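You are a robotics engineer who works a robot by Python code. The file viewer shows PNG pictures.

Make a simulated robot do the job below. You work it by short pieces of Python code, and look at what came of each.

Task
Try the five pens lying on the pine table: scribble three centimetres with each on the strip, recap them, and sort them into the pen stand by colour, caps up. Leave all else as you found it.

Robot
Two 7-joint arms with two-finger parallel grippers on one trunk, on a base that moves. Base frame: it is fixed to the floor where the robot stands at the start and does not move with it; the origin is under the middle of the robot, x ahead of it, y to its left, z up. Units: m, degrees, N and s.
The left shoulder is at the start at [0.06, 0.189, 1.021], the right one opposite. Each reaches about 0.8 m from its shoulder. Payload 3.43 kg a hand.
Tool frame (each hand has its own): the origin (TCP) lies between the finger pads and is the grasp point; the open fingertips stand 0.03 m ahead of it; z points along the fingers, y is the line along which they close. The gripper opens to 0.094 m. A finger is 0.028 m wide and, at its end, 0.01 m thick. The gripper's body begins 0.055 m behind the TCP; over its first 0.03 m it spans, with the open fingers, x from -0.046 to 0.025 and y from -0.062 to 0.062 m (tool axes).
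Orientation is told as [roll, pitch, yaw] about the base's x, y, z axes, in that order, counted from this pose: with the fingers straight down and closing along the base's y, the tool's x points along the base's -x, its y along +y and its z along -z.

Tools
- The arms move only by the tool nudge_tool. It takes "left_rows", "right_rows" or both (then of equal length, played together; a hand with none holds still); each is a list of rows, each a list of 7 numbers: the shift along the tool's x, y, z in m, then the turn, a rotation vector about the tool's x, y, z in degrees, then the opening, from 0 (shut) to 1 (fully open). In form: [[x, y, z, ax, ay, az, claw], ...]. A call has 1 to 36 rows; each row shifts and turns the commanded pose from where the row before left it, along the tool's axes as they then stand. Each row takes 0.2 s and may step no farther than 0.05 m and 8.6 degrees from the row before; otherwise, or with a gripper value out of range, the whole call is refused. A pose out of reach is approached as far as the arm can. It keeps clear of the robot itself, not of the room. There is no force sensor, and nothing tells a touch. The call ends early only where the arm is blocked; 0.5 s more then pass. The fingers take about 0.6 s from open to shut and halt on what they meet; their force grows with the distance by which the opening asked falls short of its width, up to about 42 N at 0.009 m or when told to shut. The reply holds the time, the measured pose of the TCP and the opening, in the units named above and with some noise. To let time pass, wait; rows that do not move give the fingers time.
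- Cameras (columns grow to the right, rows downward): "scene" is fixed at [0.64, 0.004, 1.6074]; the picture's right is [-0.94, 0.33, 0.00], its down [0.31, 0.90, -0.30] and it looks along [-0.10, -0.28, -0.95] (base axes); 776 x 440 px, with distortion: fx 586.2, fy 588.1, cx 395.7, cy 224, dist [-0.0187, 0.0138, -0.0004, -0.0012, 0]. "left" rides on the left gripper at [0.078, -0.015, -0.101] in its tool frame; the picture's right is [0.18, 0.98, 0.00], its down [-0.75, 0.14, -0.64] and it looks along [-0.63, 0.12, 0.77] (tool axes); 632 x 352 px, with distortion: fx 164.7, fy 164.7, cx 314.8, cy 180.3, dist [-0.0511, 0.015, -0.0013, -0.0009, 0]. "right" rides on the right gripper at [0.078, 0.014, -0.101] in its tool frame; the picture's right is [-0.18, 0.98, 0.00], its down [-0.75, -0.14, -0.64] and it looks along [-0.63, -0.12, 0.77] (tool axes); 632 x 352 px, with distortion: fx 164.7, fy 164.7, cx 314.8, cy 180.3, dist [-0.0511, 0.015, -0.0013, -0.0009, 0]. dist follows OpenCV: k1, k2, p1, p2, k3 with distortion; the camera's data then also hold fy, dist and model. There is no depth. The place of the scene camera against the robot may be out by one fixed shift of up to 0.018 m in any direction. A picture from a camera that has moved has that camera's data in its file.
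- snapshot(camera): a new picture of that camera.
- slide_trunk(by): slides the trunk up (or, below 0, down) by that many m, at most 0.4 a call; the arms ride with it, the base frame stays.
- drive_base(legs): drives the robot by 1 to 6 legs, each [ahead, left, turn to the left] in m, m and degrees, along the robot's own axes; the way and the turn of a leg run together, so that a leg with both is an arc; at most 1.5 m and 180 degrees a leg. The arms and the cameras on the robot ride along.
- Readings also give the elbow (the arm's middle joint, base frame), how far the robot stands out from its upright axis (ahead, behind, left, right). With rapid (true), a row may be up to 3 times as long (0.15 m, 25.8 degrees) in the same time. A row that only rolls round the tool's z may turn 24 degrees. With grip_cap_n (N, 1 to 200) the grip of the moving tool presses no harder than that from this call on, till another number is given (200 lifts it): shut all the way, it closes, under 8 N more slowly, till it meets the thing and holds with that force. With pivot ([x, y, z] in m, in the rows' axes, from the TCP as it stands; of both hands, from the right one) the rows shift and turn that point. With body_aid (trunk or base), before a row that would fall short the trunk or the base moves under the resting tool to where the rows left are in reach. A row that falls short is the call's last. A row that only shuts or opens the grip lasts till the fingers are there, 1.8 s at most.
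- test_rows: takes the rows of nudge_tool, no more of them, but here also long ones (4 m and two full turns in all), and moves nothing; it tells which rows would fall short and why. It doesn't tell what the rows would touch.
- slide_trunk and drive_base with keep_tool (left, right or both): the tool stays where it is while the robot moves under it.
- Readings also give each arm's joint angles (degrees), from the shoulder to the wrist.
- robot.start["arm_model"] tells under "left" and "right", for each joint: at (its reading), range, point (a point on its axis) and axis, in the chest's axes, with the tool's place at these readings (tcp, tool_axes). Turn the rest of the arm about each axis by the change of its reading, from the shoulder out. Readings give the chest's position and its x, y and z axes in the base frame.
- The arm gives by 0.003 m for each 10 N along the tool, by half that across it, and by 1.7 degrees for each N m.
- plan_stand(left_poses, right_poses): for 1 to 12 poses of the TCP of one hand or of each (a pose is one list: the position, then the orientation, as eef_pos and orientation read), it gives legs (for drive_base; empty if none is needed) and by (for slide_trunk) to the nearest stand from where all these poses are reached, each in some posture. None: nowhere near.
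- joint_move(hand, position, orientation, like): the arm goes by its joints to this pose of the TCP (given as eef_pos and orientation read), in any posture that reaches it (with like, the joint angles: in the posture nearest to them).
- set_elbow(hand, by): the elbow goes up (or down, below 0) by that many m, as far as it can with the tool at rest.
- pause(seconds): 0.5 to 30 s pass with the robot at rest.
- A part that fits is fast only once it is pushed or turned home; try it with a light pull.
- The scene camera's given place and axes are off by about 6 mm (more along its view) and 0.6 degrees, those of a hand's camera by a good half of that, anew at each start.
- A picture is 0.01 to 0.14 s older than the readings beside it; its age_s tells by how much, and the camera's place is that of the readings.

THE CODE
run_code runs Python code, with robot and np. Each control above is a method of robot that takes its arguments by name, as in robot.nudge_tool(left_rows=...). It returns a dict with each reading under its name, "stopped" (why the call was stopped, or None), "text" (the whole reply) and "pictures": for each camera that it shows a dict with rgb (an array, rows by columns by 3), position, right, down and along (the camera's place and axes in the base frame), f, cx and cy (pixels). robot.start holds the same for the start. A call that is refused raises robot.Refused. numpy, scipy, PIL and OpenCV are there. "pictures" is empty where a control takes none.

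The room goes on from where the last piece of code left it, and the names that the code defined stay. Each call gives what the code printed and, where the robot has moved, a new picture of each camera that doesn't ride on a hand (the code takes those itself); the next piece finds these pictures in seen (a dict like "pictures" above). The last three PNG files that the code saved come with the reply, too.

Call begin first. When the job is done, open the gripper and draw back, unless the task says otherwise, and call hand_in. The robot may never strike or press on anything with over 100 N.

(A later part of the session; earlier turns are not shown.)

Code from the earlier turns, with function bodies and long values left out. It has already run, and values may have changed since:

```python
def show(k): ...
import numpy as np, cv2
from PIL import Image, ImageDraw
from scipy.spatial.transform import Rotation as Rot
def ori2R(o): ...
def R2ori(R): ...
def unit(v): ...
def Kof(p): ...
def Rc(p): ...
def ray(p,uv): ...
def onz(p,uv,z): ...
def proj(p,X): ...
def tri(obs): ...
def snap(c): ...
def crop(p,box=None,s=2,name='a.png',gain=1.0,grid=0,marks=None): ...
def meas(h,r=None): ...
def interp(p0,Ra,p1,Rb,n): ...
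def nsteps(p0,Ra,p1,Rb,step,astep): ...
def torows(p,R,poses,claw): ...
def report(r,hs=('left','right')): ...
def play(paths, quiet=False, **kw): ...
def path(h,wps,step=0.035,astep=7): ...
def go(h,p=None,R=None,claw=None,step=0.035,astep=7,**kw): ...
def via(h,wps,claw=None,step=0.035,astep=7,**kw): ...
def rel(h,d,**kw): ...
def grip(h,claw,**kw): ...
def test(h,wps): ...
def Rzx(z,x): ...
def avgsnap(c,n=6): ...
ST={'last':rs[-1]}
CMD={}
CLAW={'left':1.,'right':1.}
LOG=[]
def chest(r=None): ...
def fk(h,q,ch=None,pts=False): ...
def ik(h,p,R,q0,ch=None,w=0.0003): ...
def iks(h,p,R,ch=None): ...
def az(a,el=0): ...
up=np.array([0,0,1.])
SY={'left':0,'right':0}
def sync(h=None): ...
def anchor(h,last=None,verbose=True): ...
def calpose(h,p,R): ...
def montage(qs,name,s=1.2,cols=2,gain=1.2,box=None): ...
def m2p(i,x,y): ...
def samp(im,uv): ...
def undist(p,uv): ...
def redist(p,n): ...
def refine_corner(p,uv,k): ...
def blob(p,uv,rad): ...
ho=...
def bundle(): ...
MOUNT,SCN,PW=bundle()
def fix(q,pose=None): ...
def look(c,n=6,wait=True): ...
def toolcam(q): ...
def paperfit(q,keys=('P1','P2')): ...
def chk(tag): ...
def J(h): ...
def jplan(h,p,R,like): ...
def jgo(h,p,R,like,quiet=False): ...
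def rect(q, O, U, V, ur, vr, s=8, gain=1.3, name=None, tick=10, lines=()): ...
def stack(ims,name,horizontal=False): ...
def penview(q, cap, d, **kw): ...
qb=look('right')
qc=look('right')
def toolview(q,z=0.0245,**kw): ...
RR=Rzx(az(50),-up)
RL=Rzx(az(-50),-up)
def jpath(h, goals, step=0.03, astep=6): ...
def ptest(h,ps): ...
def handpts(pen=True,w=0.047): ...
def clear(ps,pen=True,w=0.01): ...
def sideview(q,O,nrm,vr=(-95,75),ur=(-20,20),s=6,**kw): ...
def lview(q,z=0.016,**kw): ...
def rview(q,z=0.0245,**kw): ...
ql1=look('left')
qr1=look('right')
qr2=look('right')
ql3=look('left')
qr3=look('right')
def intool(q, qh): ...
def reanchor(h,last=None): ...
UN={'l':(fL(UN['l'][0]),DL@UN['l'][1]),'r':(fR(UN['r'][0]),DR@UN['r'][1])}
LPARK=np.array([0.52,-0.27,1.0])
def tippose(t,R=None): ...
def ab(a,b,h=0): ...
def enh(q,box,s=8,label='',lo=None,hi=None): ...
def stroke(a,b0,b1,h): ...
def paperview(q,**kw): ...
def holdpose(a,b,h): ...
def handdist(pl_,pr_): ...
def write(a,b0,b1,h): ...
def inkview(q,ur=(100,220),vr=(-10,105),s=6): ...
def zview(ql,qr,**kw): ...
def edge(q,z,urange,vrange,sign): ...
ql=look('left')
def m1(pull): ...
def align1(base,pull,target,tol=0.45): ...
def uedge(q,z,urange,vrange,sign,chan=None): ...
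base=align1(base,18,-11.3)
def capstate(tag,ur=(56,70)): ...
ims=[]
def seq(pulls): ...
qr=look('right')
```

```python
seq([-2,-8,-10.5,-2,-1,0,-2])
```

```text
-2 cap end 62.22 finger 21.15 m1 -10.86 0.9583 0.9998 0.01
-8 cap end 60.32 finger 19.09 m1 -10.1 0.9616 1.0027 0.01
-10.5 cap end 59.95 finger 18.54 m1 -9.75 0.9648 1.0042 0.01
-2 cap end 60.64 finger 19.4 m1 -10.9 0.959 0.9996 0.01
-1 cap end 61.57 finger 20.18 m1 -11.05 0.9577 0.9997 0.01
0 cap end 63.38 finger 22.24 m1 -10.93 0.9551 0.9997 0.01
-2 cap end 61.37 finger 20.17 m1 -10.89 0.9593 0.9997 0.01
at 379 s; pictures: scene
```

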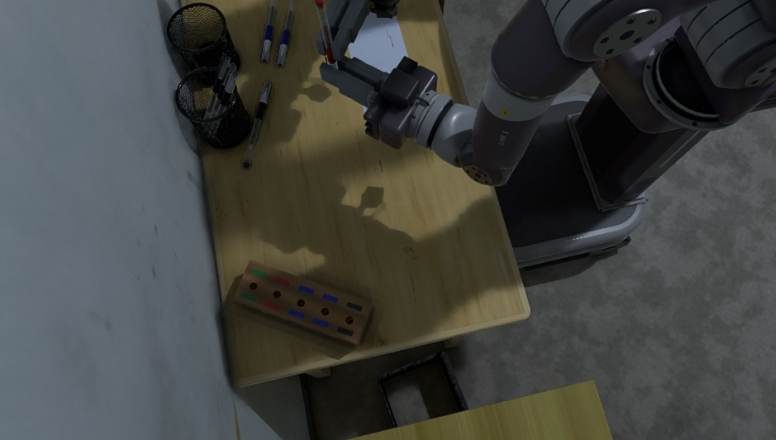

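```python
def both(tag):
    ql=look('left',10); qr=look('right',10,False)
    a=rect(toolcam(ql),[0,0,.018],[1,0,0],[0,1,0],(-60,30),(-12,12),gain=1.5); b=rect(toolcam(qr),[0,0,.0245],[1,0,0],[0,1,0],(-15,75),(-14,10),gain=1.5)
    M=Image.new('RGB',(a.size[0]*2+4,a.size[1])); M.paste(a,(0,0)); M.paste(b,(a.size[0]+4,0)); ImageDraw.Draw(M).text((40,30),str(tag),fill=(255,0,0))
    Rl=meas('left')[1]; Rr_=meas('right')[1]
    print(tag,'cap end',uedge(qr,.0245,(57,67),(-3,2),1),'m1',edge(qr,.0245,(30,45),(-22,-3),-1),'rel tilt',(Rr_.T@Rl[:,0]*57.3)[1:].round(2),'rel pos',(Rr_.T@(meas('left')[0]+Rl@[0,0,.019]-meas('right')[0])*1000).round(1))
    return M
ims=[rect(toolcam(ql1),[0,0,.018],[1,0,0],[0,1,0],(-60,30),(-12,12),gain=1.5)]
for pull in [3,-2,-6,-10]:
    go('left',base-up*pull/1000,step=0.001,quiet=True); ims.append(both(pull))
stack(ims,'a.png')
```

```text
3 cap end 64.58 m1 -10.23 rel tilt [-0.11 -0.25] rel pos [45.2  1.5 23.6]
-2 cap end 60.63 m1 -11.09 rel tilt [-0.06 -0.29] rel pos [40.9  1.3 25.8]
-6 cap end 60.36 m1 -10.46 rel tilt [ 0.34 -0.81] rel pos [39.3 -0.2 24.9]
-10 cap end 59.93 m1 -10.23 rel tilt [ 0.8  -1.35] rel pos [39.6  2.7 24.3]
at 386 s; pictures: scene, a.png
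```

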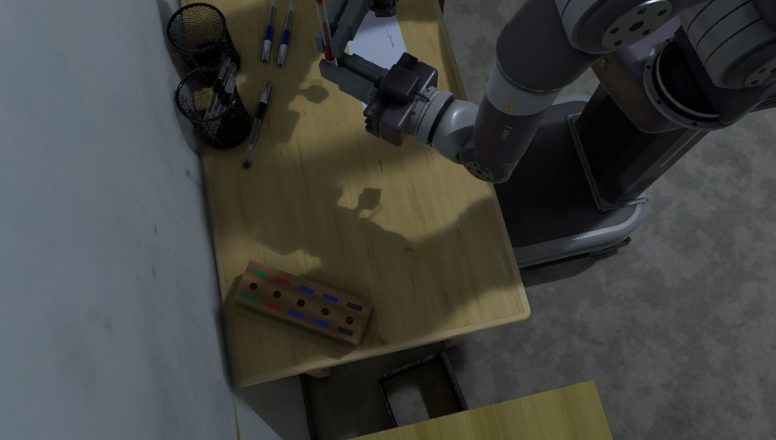

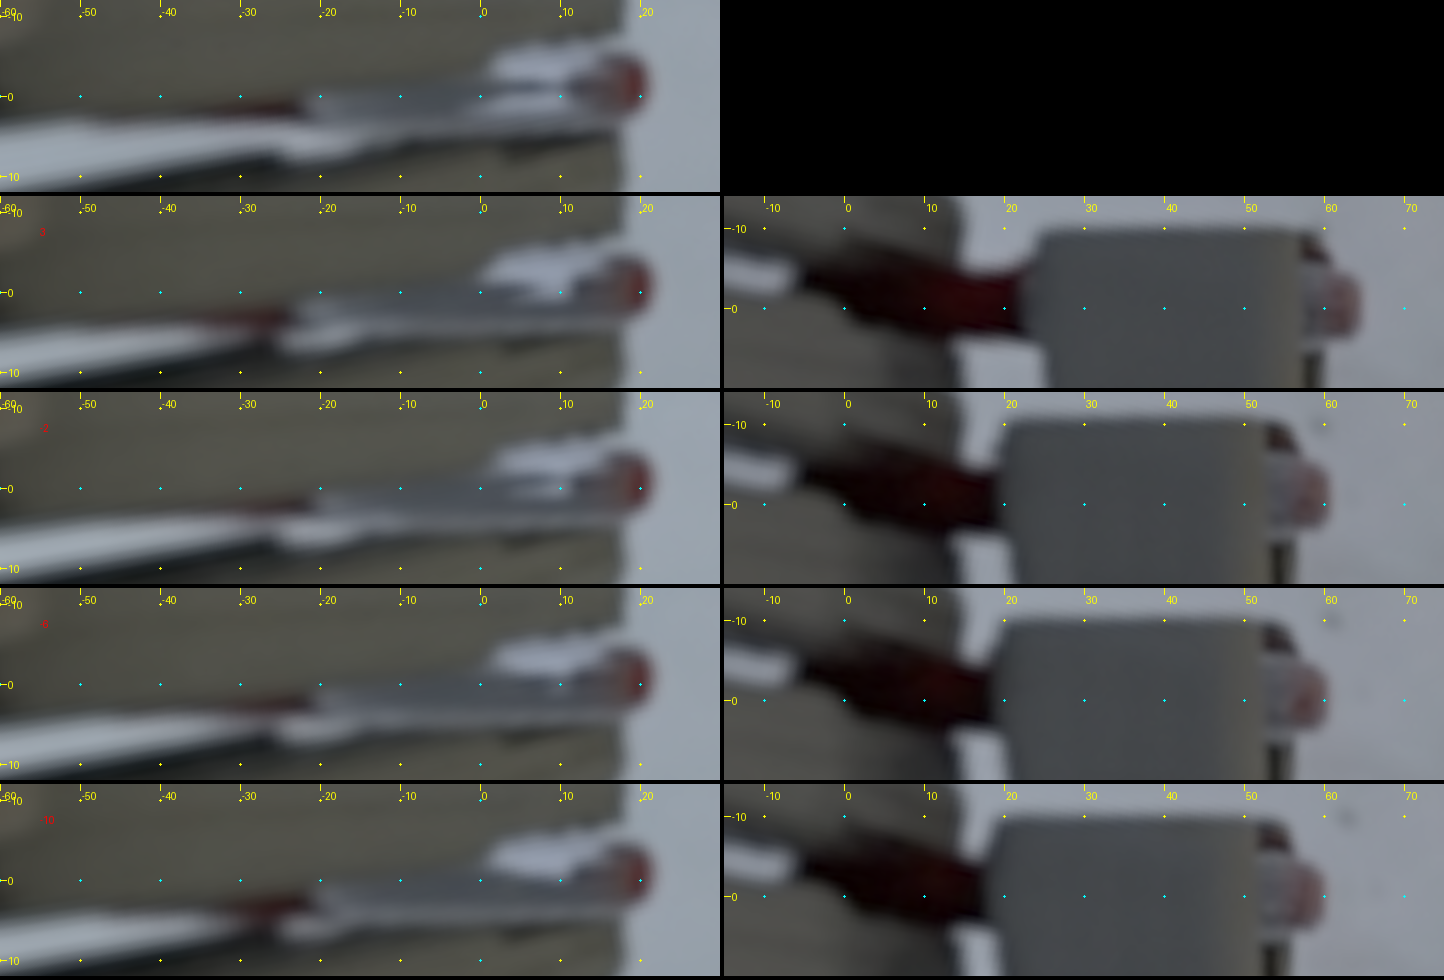

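```python
def m2(ql): return edge(ql,.018,(-33,-27),(1,7),1)
print('ref m2',m2(ql1),m2(ql))
Rl0=UN['l'][1]
def pushpose(pull,dy=0,dz=0,home=-2):
    e=max(0,home-pull)  # mm of push
    tilt=np.radians(e/8*np.array([-0.8,1.2]))  # wanted change of the cap's axis in the right hand's y,z
    ax=RR@np.array([0,-tilt[1],tilt[0]]); R=Rot.from_rotvec(ax).as_matrix()@Rl0
    piv=base-up*pull/1000+Rl0@[-0.018,0,0.019]+Rl0@[0,(dy+0.12*e)/1000,(dz+0.05*e)/1000]
    return piv-R@[-0.018,0,0.019],R
def st(tag):
    ql=look('left'); qr=look('right',6,False); f=uedge(qr,.0245,(15,34),(-9,-7),-1); ce=uedge(qr,.0245,(58+max(0,f-20),66+max(0,f-20)),(-3,2),1)
    Rl=meas('left')[1]; Rr_=meas('right')[1]
    print(tag,'cap end',ce,'m1',edge(qr,.0245,(30,45),(-22,-3),-1),'m2',m2(ql),'tilt',(Rr_.T@Rl[:,0]*57.3)[1:].round(2),'z',meas('left')[0][2],meas('right')[0][2]); return ce
for pull in [0,-2,-5,-8,-10,-5,-2,-1,0]:
    go('left',*pushpose(pull,0.4,0),step=0.001,astep=0.3,quiet=True); st(pull)
```

```text
ref m2 3.35 1.99
0 cap end 61.11 m1 -11.56 m2 3.65 tilt [-0.13 -0.27] z 0.959 0.999
-2 cap end 60.47 m1 -11.38 m2 3.8 tilt [ 0.1  -0.46] z 0.9594 0.9983
-5 cap end 60.3 m1 -11.58 m2 3.81 tilt [-0.1  -0.51] z 0.9612 1.0011
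-8 cap end 60.15 m1 -11.32 m2 3.8 tilt [ 0.14 -0.42] z 0.9644 1.0039
-10 cap end 60.1 m1 -11.42 m2 3.82 tilt [-0.2  -0.42] z 0.9641 1.0043
-5 cap end 60.3 m1 -11.52 m2 3.95 tilt [-0.34 -0.14] z 0.9602 1.0007
-2 cap end 60.62 m1 -11.16 m2 3.53 tilt [-0.42 -0.27] z 0.9582 1.001
-1 cap end 60.64 m1 -11.03 m2 3.5 tilt [-0.17 -0.25] z 0.9582 1.001
0 cap end 62.52 m1 -10.83 m2 3.47 tilt [-0.26 -0.16] z 0.9582 1.001
at 400 s; pictures: scene
```

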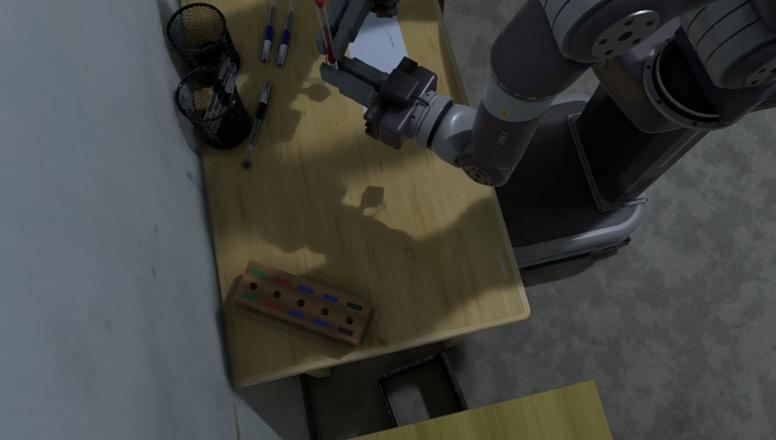

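```python
for pull in [3,-2,-5,-8,-10,-11,-5,-2,-1,0]:
    go('left',*pushpose(pull,0.3,-0.8),step=0.001,astep=0.3,quiet=True); st(pull)
```

```text
3 cap end 64.67 m1 -10.5 m2 3.42 tilt [-0.19 -0.23] z 0.9558 1.001
-2 cap end 60.61 m1 -10.18 m2 3.38 tilt [-0.19 -0.16] z 0.9597 1.0012
-5 cap end 60.36 m1 -10.19 m2 3.39 tilt [-0.02 -0.4 ] z 0.9627 1.0019
-8 cap end 60.3 m1 -10.09 m2 3.3 tilt [ 0.01 -0.5 ] z 0.9632 1.0033
-10 cap end 60.15 m1 -10.16 m2 3.53 tilt [-0.05 -0.11] z 0.9649 1.0059
-11 cap end 60.13 m1 -10.12 m2 3.5 tilt [ 0.02 -0.2 ] z 0.966 1.0046
-5 cap end 60.47 m1 -10.43 m2 3.37 tilt [-0.24 -0.23] z 0.9612 1.0015
-2 cap end 60.57 m1 -9.92 m2 3.7 tilt [-0.48 -0.51] z 0.9596 1.0002
-1 cap end 61.38 m1 -10.06 m2 3.68 tilt [-0.41 -0.44] z 0.9592 1.0002
0 cap end 62.36 m1 -10.01 m2 3.53 tilt [-0.41 -0.44] z 0.9579 1.0002
at 414 s; pictures: scene
```

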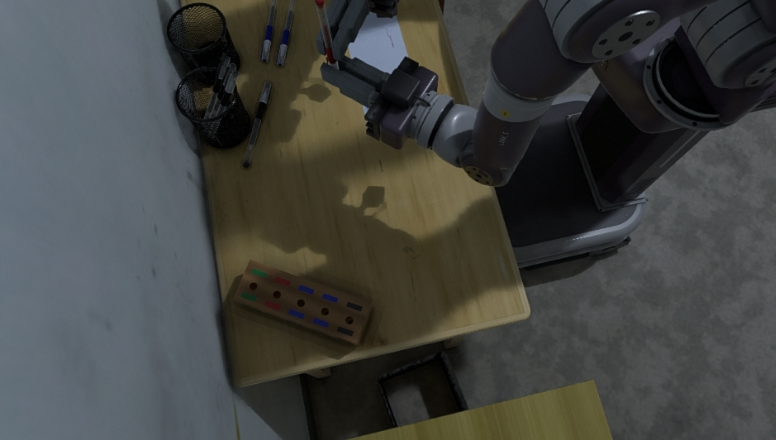

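```python
def redc(q,z,ur,vr):
    a,us,vs=rect(toolcam(q),[0,0,z],[1,0,0],[0,1,0],ur,vr,s=10,name='raw'); w=a[...,0]-0.5*(a[...,1]+a[...,2]); w=np.clip(w-0.4*w.max(),0,None)
    return np.array([(w.sum(0)*us).sum(),(w.sum(1)*vs).sum()])/w.sum()
HIST=[]
def st(tag):
    ql=look('left'); qr=look('right',6,False); f=uedge(qr,.0245,(15,34),(-9,-7),-1); o=max(0,f-20); ce=uedge(qr,.0245,(58+o,66+o),(-3,2),1)
    Rl=meas('left')[1]; Rr_=meas('right')[1]; HIST.append((tag,ql,qr))
    print(tag,'end',ce,'endv',redc(qr,.0245,(54+o,64+o),(-8,8))[1].round(2),'m1',edge(qr,.0245,(30,45),(-22,-3),-1),'m2',m2(ql),'Lcap',redc(ql,.018,(14,26),(-8,8)).round(2),'pen',uedge(qr,.0245,(-11,-3),(-5,-3),-1),'tilt',(Rr_.T@Rl[:,0]*57.3)[1:].round(1)); return ce
print('refs',redc(qc,.0245,(54,64),(-8,8)),redc(qr1,.0245,(54,64),(-8,8)),redc(ql1,.018,(14,26),(-8,8)),redc(ql3,.018,(14,26),(-8,8)))
go('left',*pushpose(-6,0.3,-0.4),step=0.001,astep=0.3,quiet=True); st('c')
for r_ in (0.7,1.4):
    for a_ in range(0,360,45):
        dy,dz=0.3+r_*np.cos(np.radians(a_)),-0.4+r_*np.sin(np.radians(a_))
        go('left',*pushpose(-6,dy,dz),step=0.001,astep=0.3,quiet=True); ce=st((r_,a_))
        if ce>60.7: break
    if ce>60.7: break
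```

```text
refs [60.1959  0.6071] [58.8261 -0.5862] [18.8962 -1.2902] [19.4741 -0.8586]
c end 60.19 endv 0.38 m1 -9.86 m2 4.0 Lcap [19.49 -0.53] pen -6.82 tilt [-0.  -0.3]
(0.7, 0) end 60.26 endv 0.35 m1 -9.83 m2 3.87 Lcap [19.51 -0.58] pen -6.78 tilt [-0.1 -0.2]
(0.7, 45) end 60.33 endv 0.12 m1 -10.13 m2 3.82 Lcap [19.49 -0.55] pen -6.79 tilt [-0.1 -0.4]
(0.7, 90) end 60.35 endv -0.25 m1 -10.48 m2 3.96 Lcap [19.49 -0.51] pen -6.79 tilt [-0.1 -0.2]
(0.7, 135) end 60.3 endv -0.49 m1 -10.65 m2 4.17 Lcap [19.49 -0.53] pen -6.77 tilt [-0.2 -0.2]
(0.7, 180) end 60.32 endv -0.66 m1 -10.74 m2 4.36 Lcap [19.48 -0.55] pen -6.79 tilt [-0.2 -0.1]
(0.7, 225) end 60.21 endv -0.25 m1 -10.41 m2 4.4 Lcap [19.47 -0.55] pen -6.77 tilt [-0.1 -0.2]
(0.7, 270) end 60.2 endv 0.14 m1 -10.18 m2 4.35 Lcap [19.5  -0.56] pen -6.75 tilt [-0.1 -0.3]
(0.7, 315) end 60.3 endv 0.09 m1 -10.16 m2 4.11 Lcap [19.5  -0.57] pen -6.8 tilt [-0.1 -0.3]
(1.4, 0) end 60.31 endv 0.12 m1 -10.13 m2 3.83 Lcap [19.48 -0.57] pen -6.79 tilt [-0.1 -0.4]
(1.4, 45) end 60.32 endv 0.12 m1 -10.07 m2 3.7 Lcap [19.47 -0.55] pen -6.79 tilt [-0.1 -0.3]
(1.4, 90) end 60.37 endv 0.12 m1 -10.14 m2 3.72 Lcap [19.43 -0.55] pen -6.78 tilt [-0.1 -0.3]
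(1.4, 135) end 60.33 endv -0.14 m1 -10.19 m2 4.01 Lcap [19.46 -0.57] pen -6.72 tilt [-0.1 -0.4]
(1.4, 180) end 60.18 endv 0.17 m1 -10.12 m2 4.37 Lcap [19.49 -0.57] pen -6.82 tilt [-0.1 -0.3]
(1.4, 225) end 60.29 endv 0.07 m1 -9.95 m2 4.15 Lcap [19.49 -0.58] pen -6.78 tilt [-0.2 -0.4]
(1.4, 270) end 60.24 endv 0.43 m1 -9.67 m2 3.67 Lcap [19.52 -0.57] pen -6.8 tilt [-0.1 -0.3]
(1.4, 315) end 60.22 endv 0.4 m1 -9.65 m2 3.48 Lcap [19.53 -0.53] pen -6.77 tilt [-0.1 -0.2]
at 432 s; pictures: scene
```

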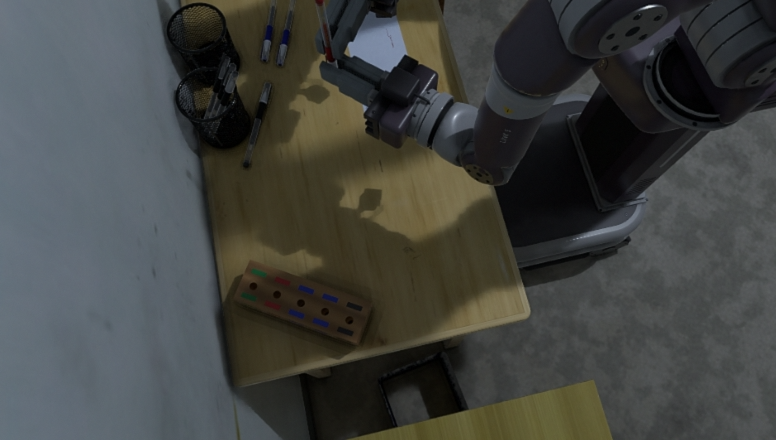

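```python
for pull in [-5,-4,-3,-2,-1,0]:
    go('left',*pushpose(pull,0.4,0),step=0.001,astep=0.3,quiet=True); ce=st(pull)
def pair(ql,qr,tag=''):
    a=rect(toolcam(ql),[0,0,.018],[1,0,0],[0,1,0],(-60,30),(-12,12),gain=1.5); b=rect(toolcam(qr),[0,0,.0245],[1,0,0],[0,1,0],(-15,75),(-14,10),gain=1.5)
    M=Image.new('RGB',(a.size[0]*2+4,a.size[1])); M.paste(a,(0,0)); M.paste(b,(a.size[0]+4,0)); ImageDraw.Draw(M).text((40,30),str(tag),fill=(255,0,0)); return M
stack([pair(ql1,qr1,'orig')]+[pair(*HIST[i][1:],HIST[i][0]) for i in (4,-7,-3,-1)],'a.png')
s=look('scene',12); crop(s,(305,30,365,90),14,'b.png',1.5)
```

```text
-5 end 60.42 endv -0.23 m1 -10.15 m2 3.35 Lcap [19.52 -0.57] pen -6.77 tilt [-0.2 -0.2]
-4 end 60.5 endv -0.04 m1 -10.42 m2 3.45 Lcap [19.49 -0.57] pen -6.76 tilt [-0.3 -0.1]
-3 end 60.53 endv -0.76 m1 -10.56 m2 3.26 Lcap [19.51 -0.58] pen -6.83 tilt [-0.2 -0.3]
-2 end 60.54 endv -0.6 m1 -10.65 m2 3.36 Lcap [19.49 -0.55] pen -6.77 tilt [ 0.2 -0.5]
-1 end 61.03 endv -0.44 m1 -10.51 m2 3.34 Lcap [19.54 -0.57] pen -6.76 tilt [-0.  -0.5]
0 end 62.09 endv -0.34 m1 -10.31 m2 3.22 Lcap [19.53 -0.56] pen -6.8 tilt [-0.  -0.5]
at 438 s; pictures: scene, a.png, b.png
```

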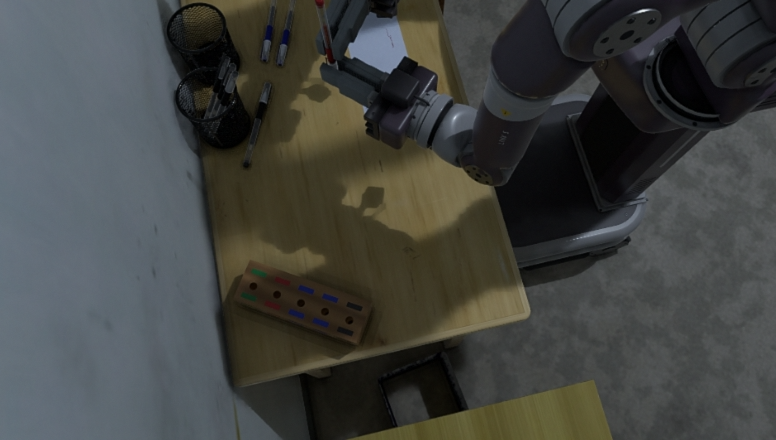

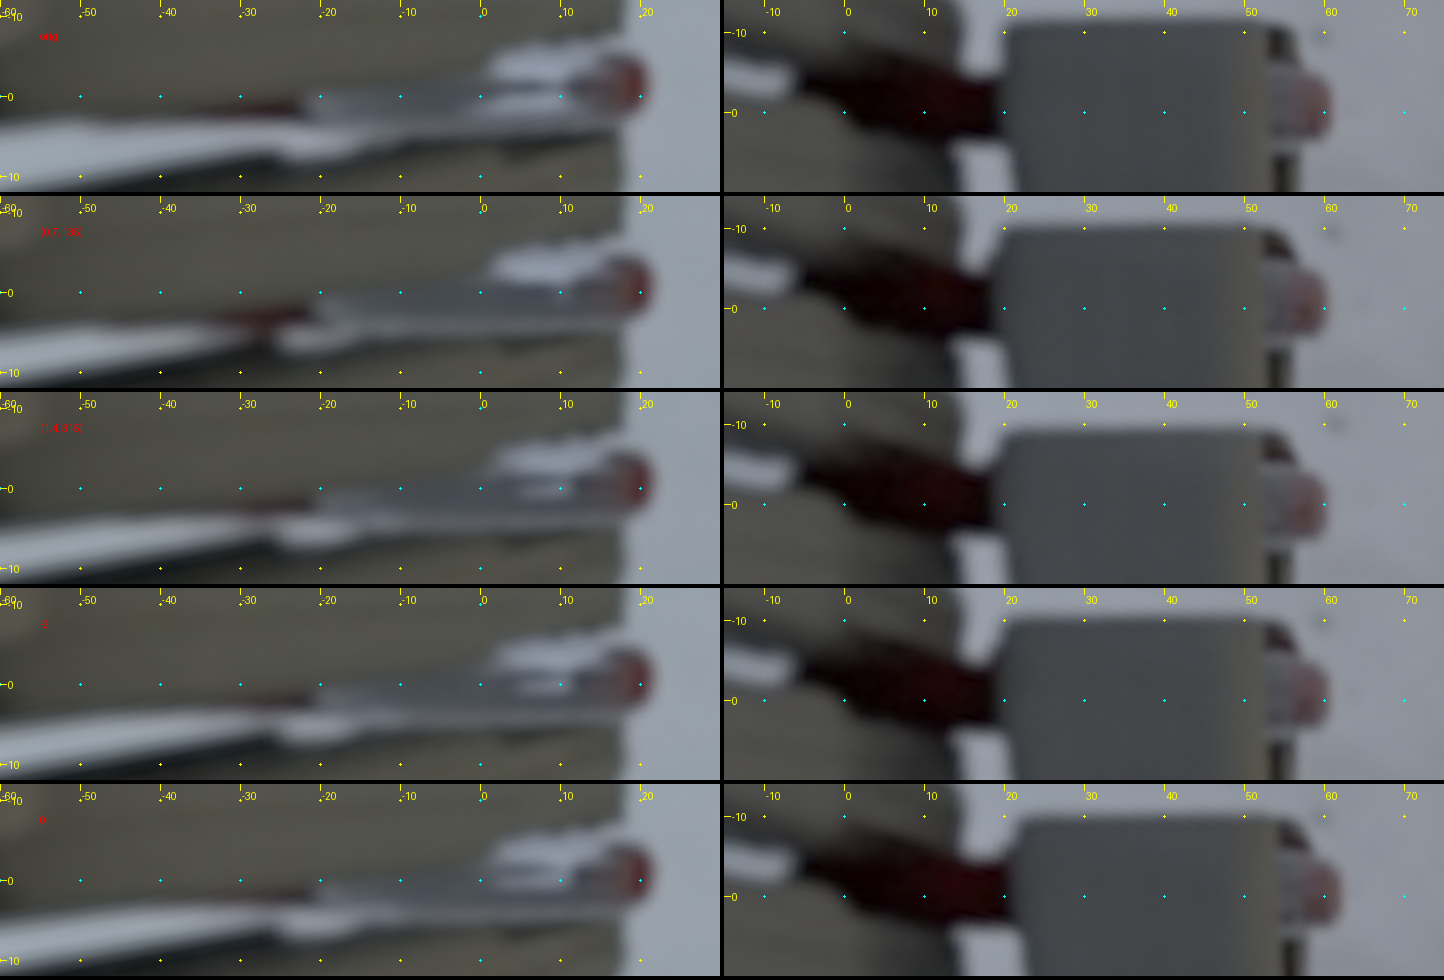

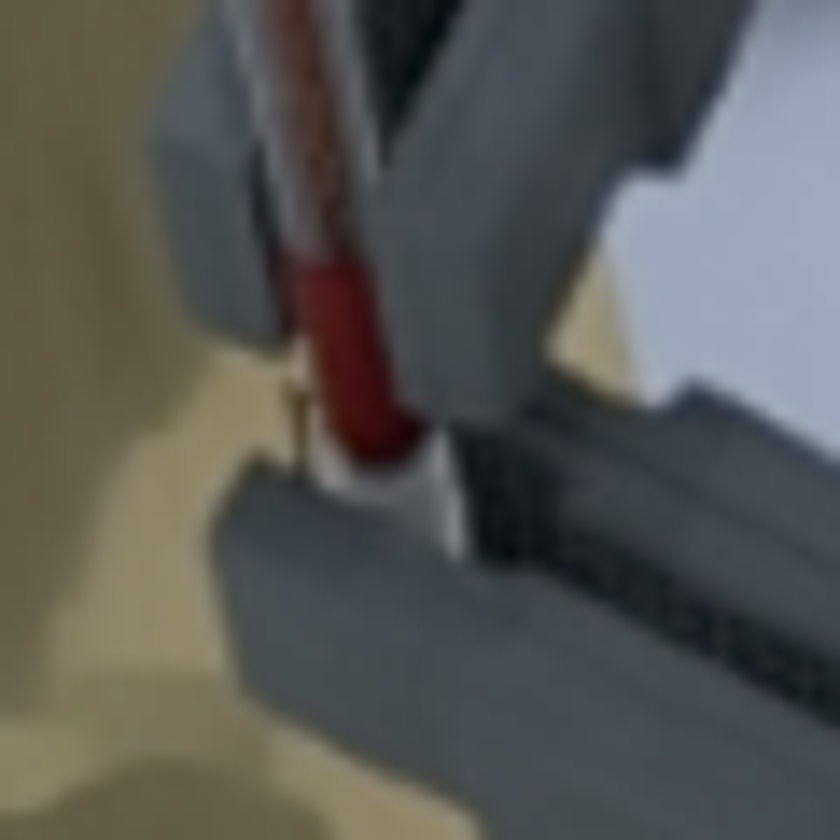

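```python
for pull in [12,4,-2,-5,-7,-9,-11,-13,-9,-5,-3,-2,-1,0]:
    go('left',*pushpose(pull,0.3,-0.2),step=0.001,astep=0.3,quiet=True); ce=st(pull)
```

```text
12 end 74.24 endv -0.12 m1 -10.04 m2 2.82 Lcap [19.54 -0.55] pen -6.75 tilt [ 0.2 -0.4]
4 end 66.31 endv -0.6 m1 -10.66 m2 3.34 Lcap [19.52 -0.55] pen -6.77 tilt [ 0.1 -0.4]
-2 end 60.64 endv -0.17 m1 -10.33 m2 3.36 Lcap [19.51 -0.51] pen -6.84 tilt [ 0.  -0.4]
-5 end 60.42 endv -0.22 m1 -10.26 m2 3.68 Lcap [19.49 -0.57] pen -6.83 tilt [-0.2 -0.1]
-7 end 60.46 endv -0.19 m1 -10.39 m2 3.73 Lcap [19.52 -0.58] pen -6.82 tilt [-0.1 -0.4]
-9 end 60.43 endv -0.25 m1 -10.37 m2 3.73 Lcap [19.48 -0.56] pen -6.73 tilt [-0.1 -0.3]
-11 end 60.44 endv -0.32 m1 -10.39 m2 3.75 Lcap [19.47 -0.54] pen -6.84 tilt [-0.2 -0.4]
-13 end 60.43 endv -0.32 m1 -10.4 m2 3.77 Lcap [19.53 -0.58] pen -6.79 tilt [-0.2 -0.1]
-9 end 60.43 endv -0.22 m1 -10.34 m2 3.77 Lcap [19.51 -0.55] pen -6.76 tilt [ 0.1 -0.2]
-5 end 60.47 endv -0.28 m1 -10.43 m2 3.72 Lcap [19.49 -0.54] pen -6.75 tilt [-0.  -0.4]
-3 end 60.8 endv -0.83 m1 -10.69 m2 3.72 Lcap [19.52 -0.55] pen -6.78 tilt [-0.1 -0.6]
-2 end 60.81 endv -0.58 m1 -10.67 m2 3.72 Lcap [19.51 -0.52] pen -6.78 tilt [-0.  -0.6]
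-1 end 60.8 endv -0.74 m1 -10.69 m2 3.8 Lcap [19.53 -0.55] pen -6.77 tilt [-0.2 -0.5]
0 end 60.79 endv -0.78 m1 -10.69 m2 3.79 Lcap [19.53 -0.51] pen -6.77 tilt [-0.2 -0.4]
at 459 s; pictures: scene
```

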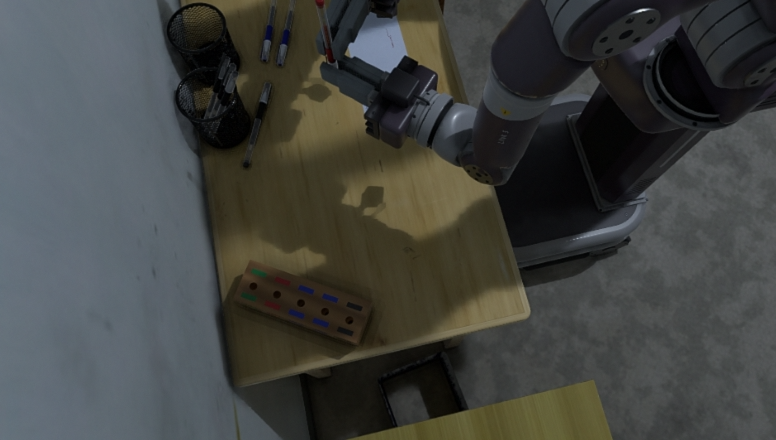

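```python
go('left',*pushpose(-2,0.3,-0.2),step=0.001,astep=0.3,quiet=True); st('neutral')
grip('left',0.35,grip_cap_n=200)
go('left',CMD['left'][0]-RL@[0,0,0.045],step=0.006)
ql=look('left',10); qr=look('right',10)
print('end',uedge(qr,.0245,(58,66),(-3,2),1))
stack([zview(ql,qr),rview(qr,gain=1.5)],'a.png')
for bz in (1.0,0.95):
  ch=(chest()[0]*[1,1,0]+[0,0,bz],chest()[1])
  for A in (52,60):
    for k in ho: print(bz,A,k,[list(map(int,q)) for q in iks('right',PW[k]-0.0245*az(A)+[0,0,0.1],Rzx(az(A),up),ch) if q[4]<0])
```

```text
neutral end 60.81 endv -0.52 m1 -10.67 m2 3.78 Lcap [19.51 -0.58] pen -6.75 tilt [-0.1 -0.4]
L [ 0.577  -0.3964  0.9616] [-70.2, -89.7, 20.4] w 0.0332 err mm [-2.2 -2.8  2.4] deg [-0.1  0.1  0. ] J [4.3, 16.6, 68.1, 92.6, -48.2, -88.2, 2.2]
L [ 0.5477 -0.3594  0.9596] [-65.3, -89.8, 15.4] w 0.0332 err mm [-2.6 -0.3  0.4] deg [-0.   0.1 -0.1] J [13.2, 13.8, 70.8, 96.9, -57.1, -90.8, -1.1]
end 60.8
1.0 52 hg [[-29, 64, 25, 41, -41, -48, -149]]
1.0 52 hr [[-32, 60, 25, 49, -35, -50, -156]]
1.0 52 hb1 [[-36, 58, 25, 56, -29, -52, -162]]
1.0 52 hb2 [[-40, 56, 25, 61, -23, -54, -166]]
1.0 52 hk [[-44, 54, 25, 65, -17, -55, -170]]
1.0 60 hg [[-26, 70, 25, 28, -57, -50, -135]]
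1.0 60 hr [[-29, 64, 25, 40, -50, -52, -144]]
1.0 60 hb1 [[-33, 60, 25, 49, -43, -54, -151]]
1.0 60 hb2 [[-36, 58, 25, 56, -37, -55, -156]]
1.0 60 hk [[-40, 56, 25, 60, -32, -56, -161]]
0.95 52 hg [[-29, 57, 25, 45, -43, -46, -147]]
0.95 52 hr [[-32, 53, 25, 53, -36, -47, -153]]
0.95 52 hb1 [[-36, 50, 25, 59, -30, -49, -159]]
0.95 52 hb2 [[-40, 48, 25, 64, -24, -50, -164]]
0.95 52 hk [[-44, 47, 25, 68, -18, -51, -168]]
0.95 60 hg [[-26, 62, 25, 34, -59, -49, -133]]
0.95 60 hr [[-29, 57, 25, 45, -51, -50, -141]]
0.95 60 hb1 [[-33, 53, 25, 53, -45, -51, -148]]
0.95 60 hb2 [[-36, 51, 25, 59, -39, -52, -153]]
0.95 60 hk [[-40, 49, 25, 64, -33, -52, -158]]
at 464 s; pictures: scene, a.png
```

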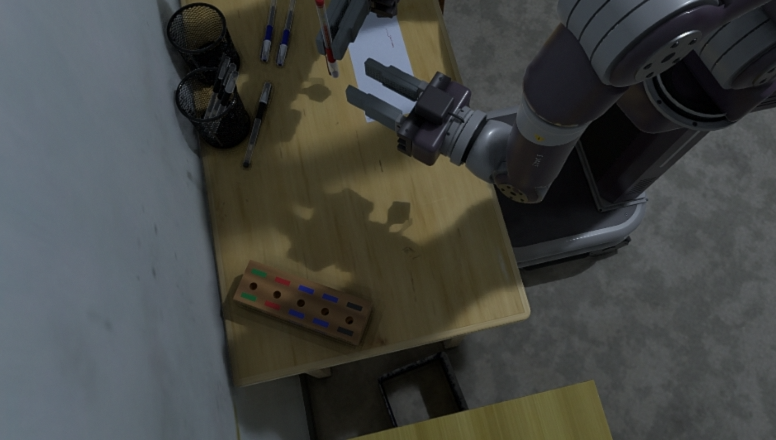

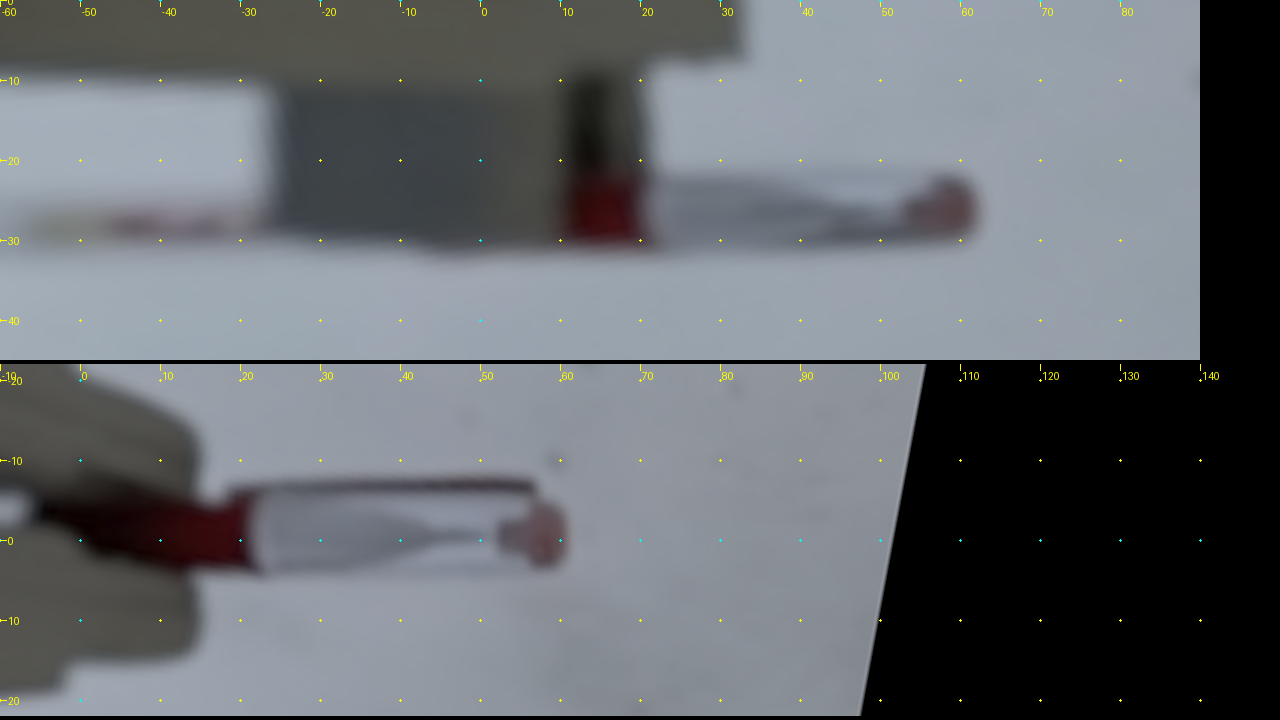

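```python
LVIEW=(np.array([0.60,-0.02,0.97]),Rzx(az(-35,-10),-up))
ps=path('left',[(LPARK,None),([0.52,-0.05,1.06],LVIEW[1])]); print(ptest('left',ps),clear(ps,False,.02)); play({'left':ps})
go('right',CMD['right'][0]+[-0.02,0,0.09],quiet=True)
r=robot.slide_trunk(by=-0.09); ST['last']=r; print(r['chest position'])
for h in CMD:
    CMD[h][0]=CMD[h][0]+[0,0,-0.09]; SY[h]=len(LOG)
report(r)
A=58; RS=Rzx(az(A),up); TAIL=np.array([-0.089,0,0.0255])
def tailpose(k,h,dxy=(0,0)): return PW[k]+[dxy[0],dxy[1],h/1000]-RS@TAIL
p0=CMD['right'][0]; R0_=CMD['right'][1]
wps=[(p0,R0_@Rot.from_euler('z',-a,degrees=True).as_matrix()) for a in (80,150)]+[(np.array([0.63,-0.34,1.0]),RS),(tailpose('hr',60),RS)]
ps=path('right',wps,astep=8); print(ptest('right',ps),clear(ps),min(handdist(CMD['left'],p) for p in ps))
```

```text
every row is in reach {'table': 0.121, 'wall': 0.246, 'cups': 0.212, 'stand': 0.171, 'pens in stand': 0.152}
L [ 0.5222 -0.0504  1.0621] [0.7, -79.9, -36.2] w 0.0332 err mm [ 2.2 -0.4  2.1] deg [ 0.2  0.  -0.5] J [66.9, 8.4, 47.7, 93.6, -100.6, -84.5, 30.1]
[0.111, -0.4128, 1.0077]
L [ 0.5216 -0.0501  0.972 ] [0.3, -79.9, -35.4] w 0.0332 err mm [ 1.6 -0.1  2. ] deg [ 0.1  0.1 -0.1] J [66.9, 7.1, 49.7, 92.5, -100.3, -84.3, 30.6]
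R [ 0.5509 -0.4308  1.0008] [141.5, -89.6, -91.9] w 0.0094 err mm [-2.2  0.2  1.7] deg [ 0.2  0.  -0.2] J [-10.2, 9.2, 36.3, 119.0, -46.6, -79.6, 11.3]
every row is in reach {'table': 0.104, 'wall': 0.066, 'cups': 0.077, 'stand': 0.059, 'pens in stand': 0.0} 0.19770814419614186
at 469 s; pictures: scene
```

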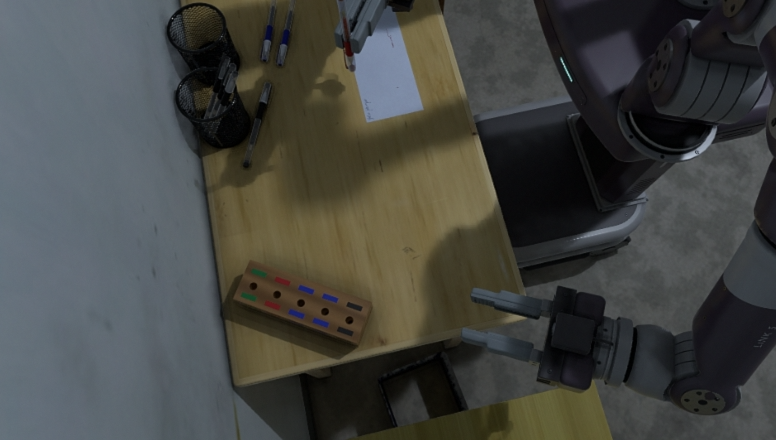

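```python
play({'right':ps})
go('right',tailpose('hr',12),step=0.006)
s=look('scene',12)
crop(s,(220,220,380,350),8,'a.png',1.4,10,marks=proj(s,[PW['hr'],PW['hr']+[0,0,0.012]]))
def camtcp(h,c,R): return np.array(c)-R@MOUNT[h][0]
for c_,a_,e_ in [((0.66,-0.04,0.85),-25,-25),((0.63,-0.06,0.85),-25,-25),((0.60,-0.10,0.84),-15,-20),((0.58,-0.12,0.84),-20,-20)]:
    R=Rzx(az(a_,e_),-up); p=camtcp('left',c_,R); q=fix(dict(ql),(p,R))
    print(c_,p,clear([(p,R)],False,.0),round(handdist((p,R),(tailpose('hk',0),RS)),3),round(handdist((p,R),(tailpose('hr',0),RS)),3),proj(q,[PW['hg'],PW['hr'],PW['hk']]).round().tolist(),[list(map(int,q)) for q in iks('left',p,R)])
```

```text
R [ 0.7404 -0.2202  0.9422] [-168.8, 89.9, 69.3] w 0.0094 err mm [-2.7  0.3  1.5] deg [ 0.1 -0.   0.1] J [-29.7, 54.4, 30.6, 42.6, -48.2, -49.4, -143.8]
R [ 0.742  -0.2202  0.8951] [-123.8, 89.9, 114.5] w 0.0094 err mm [-1.1  0.3  2.4] deg [0.1 0.  0.3] J [-29.8, 61.8, 30.2, 38.2, -46.5, -51.1, -146.3]
(0.66, -0.04, 0.85) [ 0.7781 -0.0812  0.8771] {'table': 0.071, 'wall': 0.043, 'cups': 0.348, 'stand': 0.043, 'pens in stand': 0.026} 0.024 0.081 [[197.0, 55.0], [180.0, 36.0], [-2656.0, -3130.0]] [[35, 45, 25, 69, -80, -48, 46], [35, 45, 25, 69, 100, 48, -134]]
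(0.63, -0.06, 0.85) [ 0.7481 -0.1012  0.8771] {'table': 0.071, 'wall': 0.07, 'cups': 0.333, 'stand': 0.042, 'pens in stand': 0.0} 0.013 0.065 [[237.0, 69.0], [232.0, 56.0], [153.0, -124.0]] [[34, 40, 25, 81, -74, -49, 37], [34, 40, 25, 81, 106, 49, -143]]
(0.6, -0.1, 0.84) [ 0.7207 -0.1193  0.8778] {'table': 0.061, 'wall': 0.096, 'cups': 0.315, 'stand': 0.042, 'pens in stand': 0.013} 0.013 0.047 [[247.0, 62.0], [251.0, 53.0], [289.0, -31.0]] [[31, 35, 25, 98, -48, -54, 17], [31, 33, 30, 95, 131, 54, -162]]
(0.58, -0.12, 0.84) [ 0.6986 -0.1498  0.8778] {'table': 0.061, 'wall': 0.115, 'cups': 0.292, 'stand': 0.052, 'pens in stand': 0.0} 0.008 0.029 [[290.0, 74.0], [298.0, 68.0], [364.0, 15.0]] [[30, 33, 25, 103, -51, -58, 15], [30, 20, 49, 86, 126, 54, -160]]
at 479 s; pictures: scene, a.png
```

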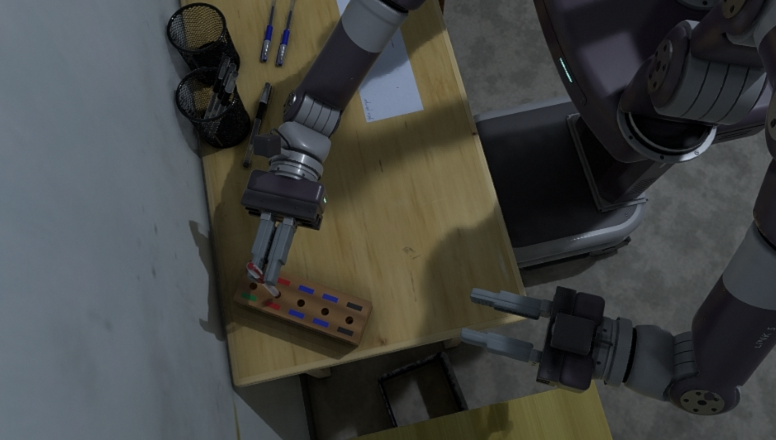

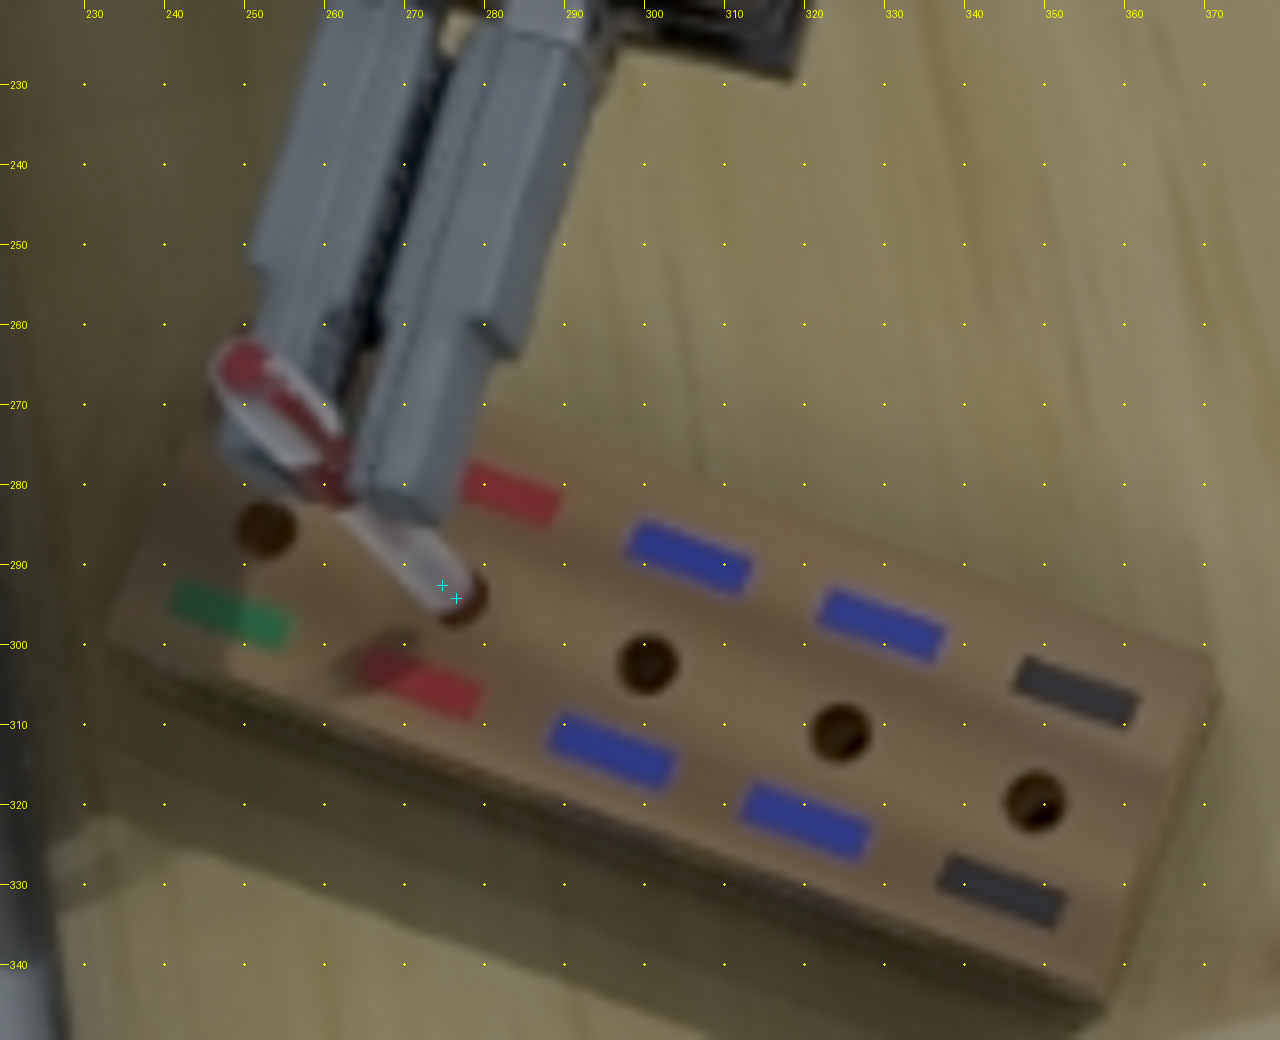

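```python
def viewpose(k,vaz=-8,dist=0.19,haz=20,el=-20,z=0.845):
    c_=PW[k]-dist*az(vaz); c_[2]=z; R=Rzx(az(haz,el),-up); return camtcp('left',c_,R),R
vp=viewpose('hr'); print(vp[0],clear([vp],False,0),handdist(vp,(tailpose('hr',-30),RS)),[list(map(int,q)) for q in iks('left',*vp)])
CLAW['left']=0.02
ps=path('left',[(vp[0]+[-0.08,0.05,0.05],vp[1]),vp]); print(ptest('left',ps),clear(ps,False,0),min(handdist(p,CMD['right']) for p in ps))
```

```text
[ 0.6784 -0.119   0.8828] {'table': 0.066, 'wall': 0.138, 'cups': 0.286, 'stand': 0.068, 'pens in stand': 0.0} 0.04085249016656668 [[14, 28, 26, 115, 13, -59, -3], [14, -7, 84, 73, -163, 41, 171]]
every row is in reach {'table': 0.066, 'wall': 0.138, 'cups': 0.286, 'stand': 0.068, 'pens in stand': 0.0} 0.05147437195463117
at 479 s; pictures: scene
```

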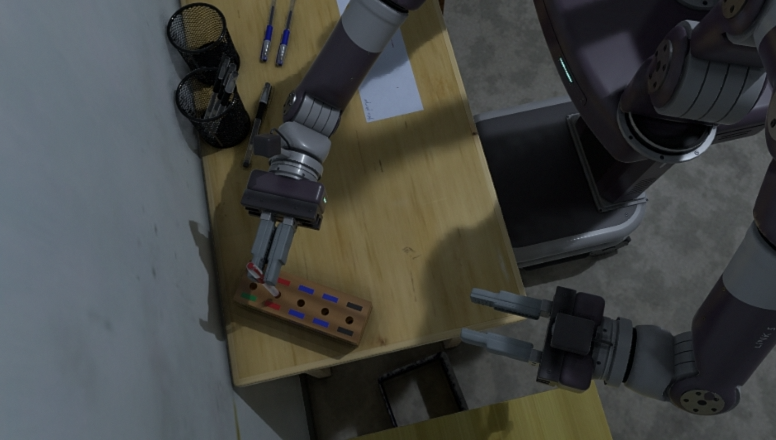

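```python
play({'left':ps})
def holeviews(k,name='a.png',show=True):
    ql=look('left',10); s=look('scene',12,False)
    d_=PW[k]-ql['position']; d_[2]=0; d_=unit(d_)
    a=rect(ql,PW[k],np.cross(d_,up),-up,(-20,20),(-45,15),s=14,gain=1.5,tick=5)
    b=rect(s,PW[k],[1,0,0],[0,-1,0],(-25,25),(-25,25),s=14,gain=1.5,tick=5)
    print('view az',np.degrees(np.arctan2(d_[1],d_[0])).round(1))
    if show: stack([a,b],name,True)
    return ql,s
ql,s=holeviews('hr'); crop(ql,None,2,'b.png',1.3)
```

```text
L [ 0.6802 -0.1196  0.8852] [0.4, -70.1, 19.4] w 0.0019 err mm [ 1.8 -0.6  2.4] deg [ 0.2 -0.  -0.2] J [14.4, 11.1, 59.1, 91.5, 13.6, -52.4, -4.6]
view az -8.1
at 483 s; pictures: scene, a.png, b.png
```

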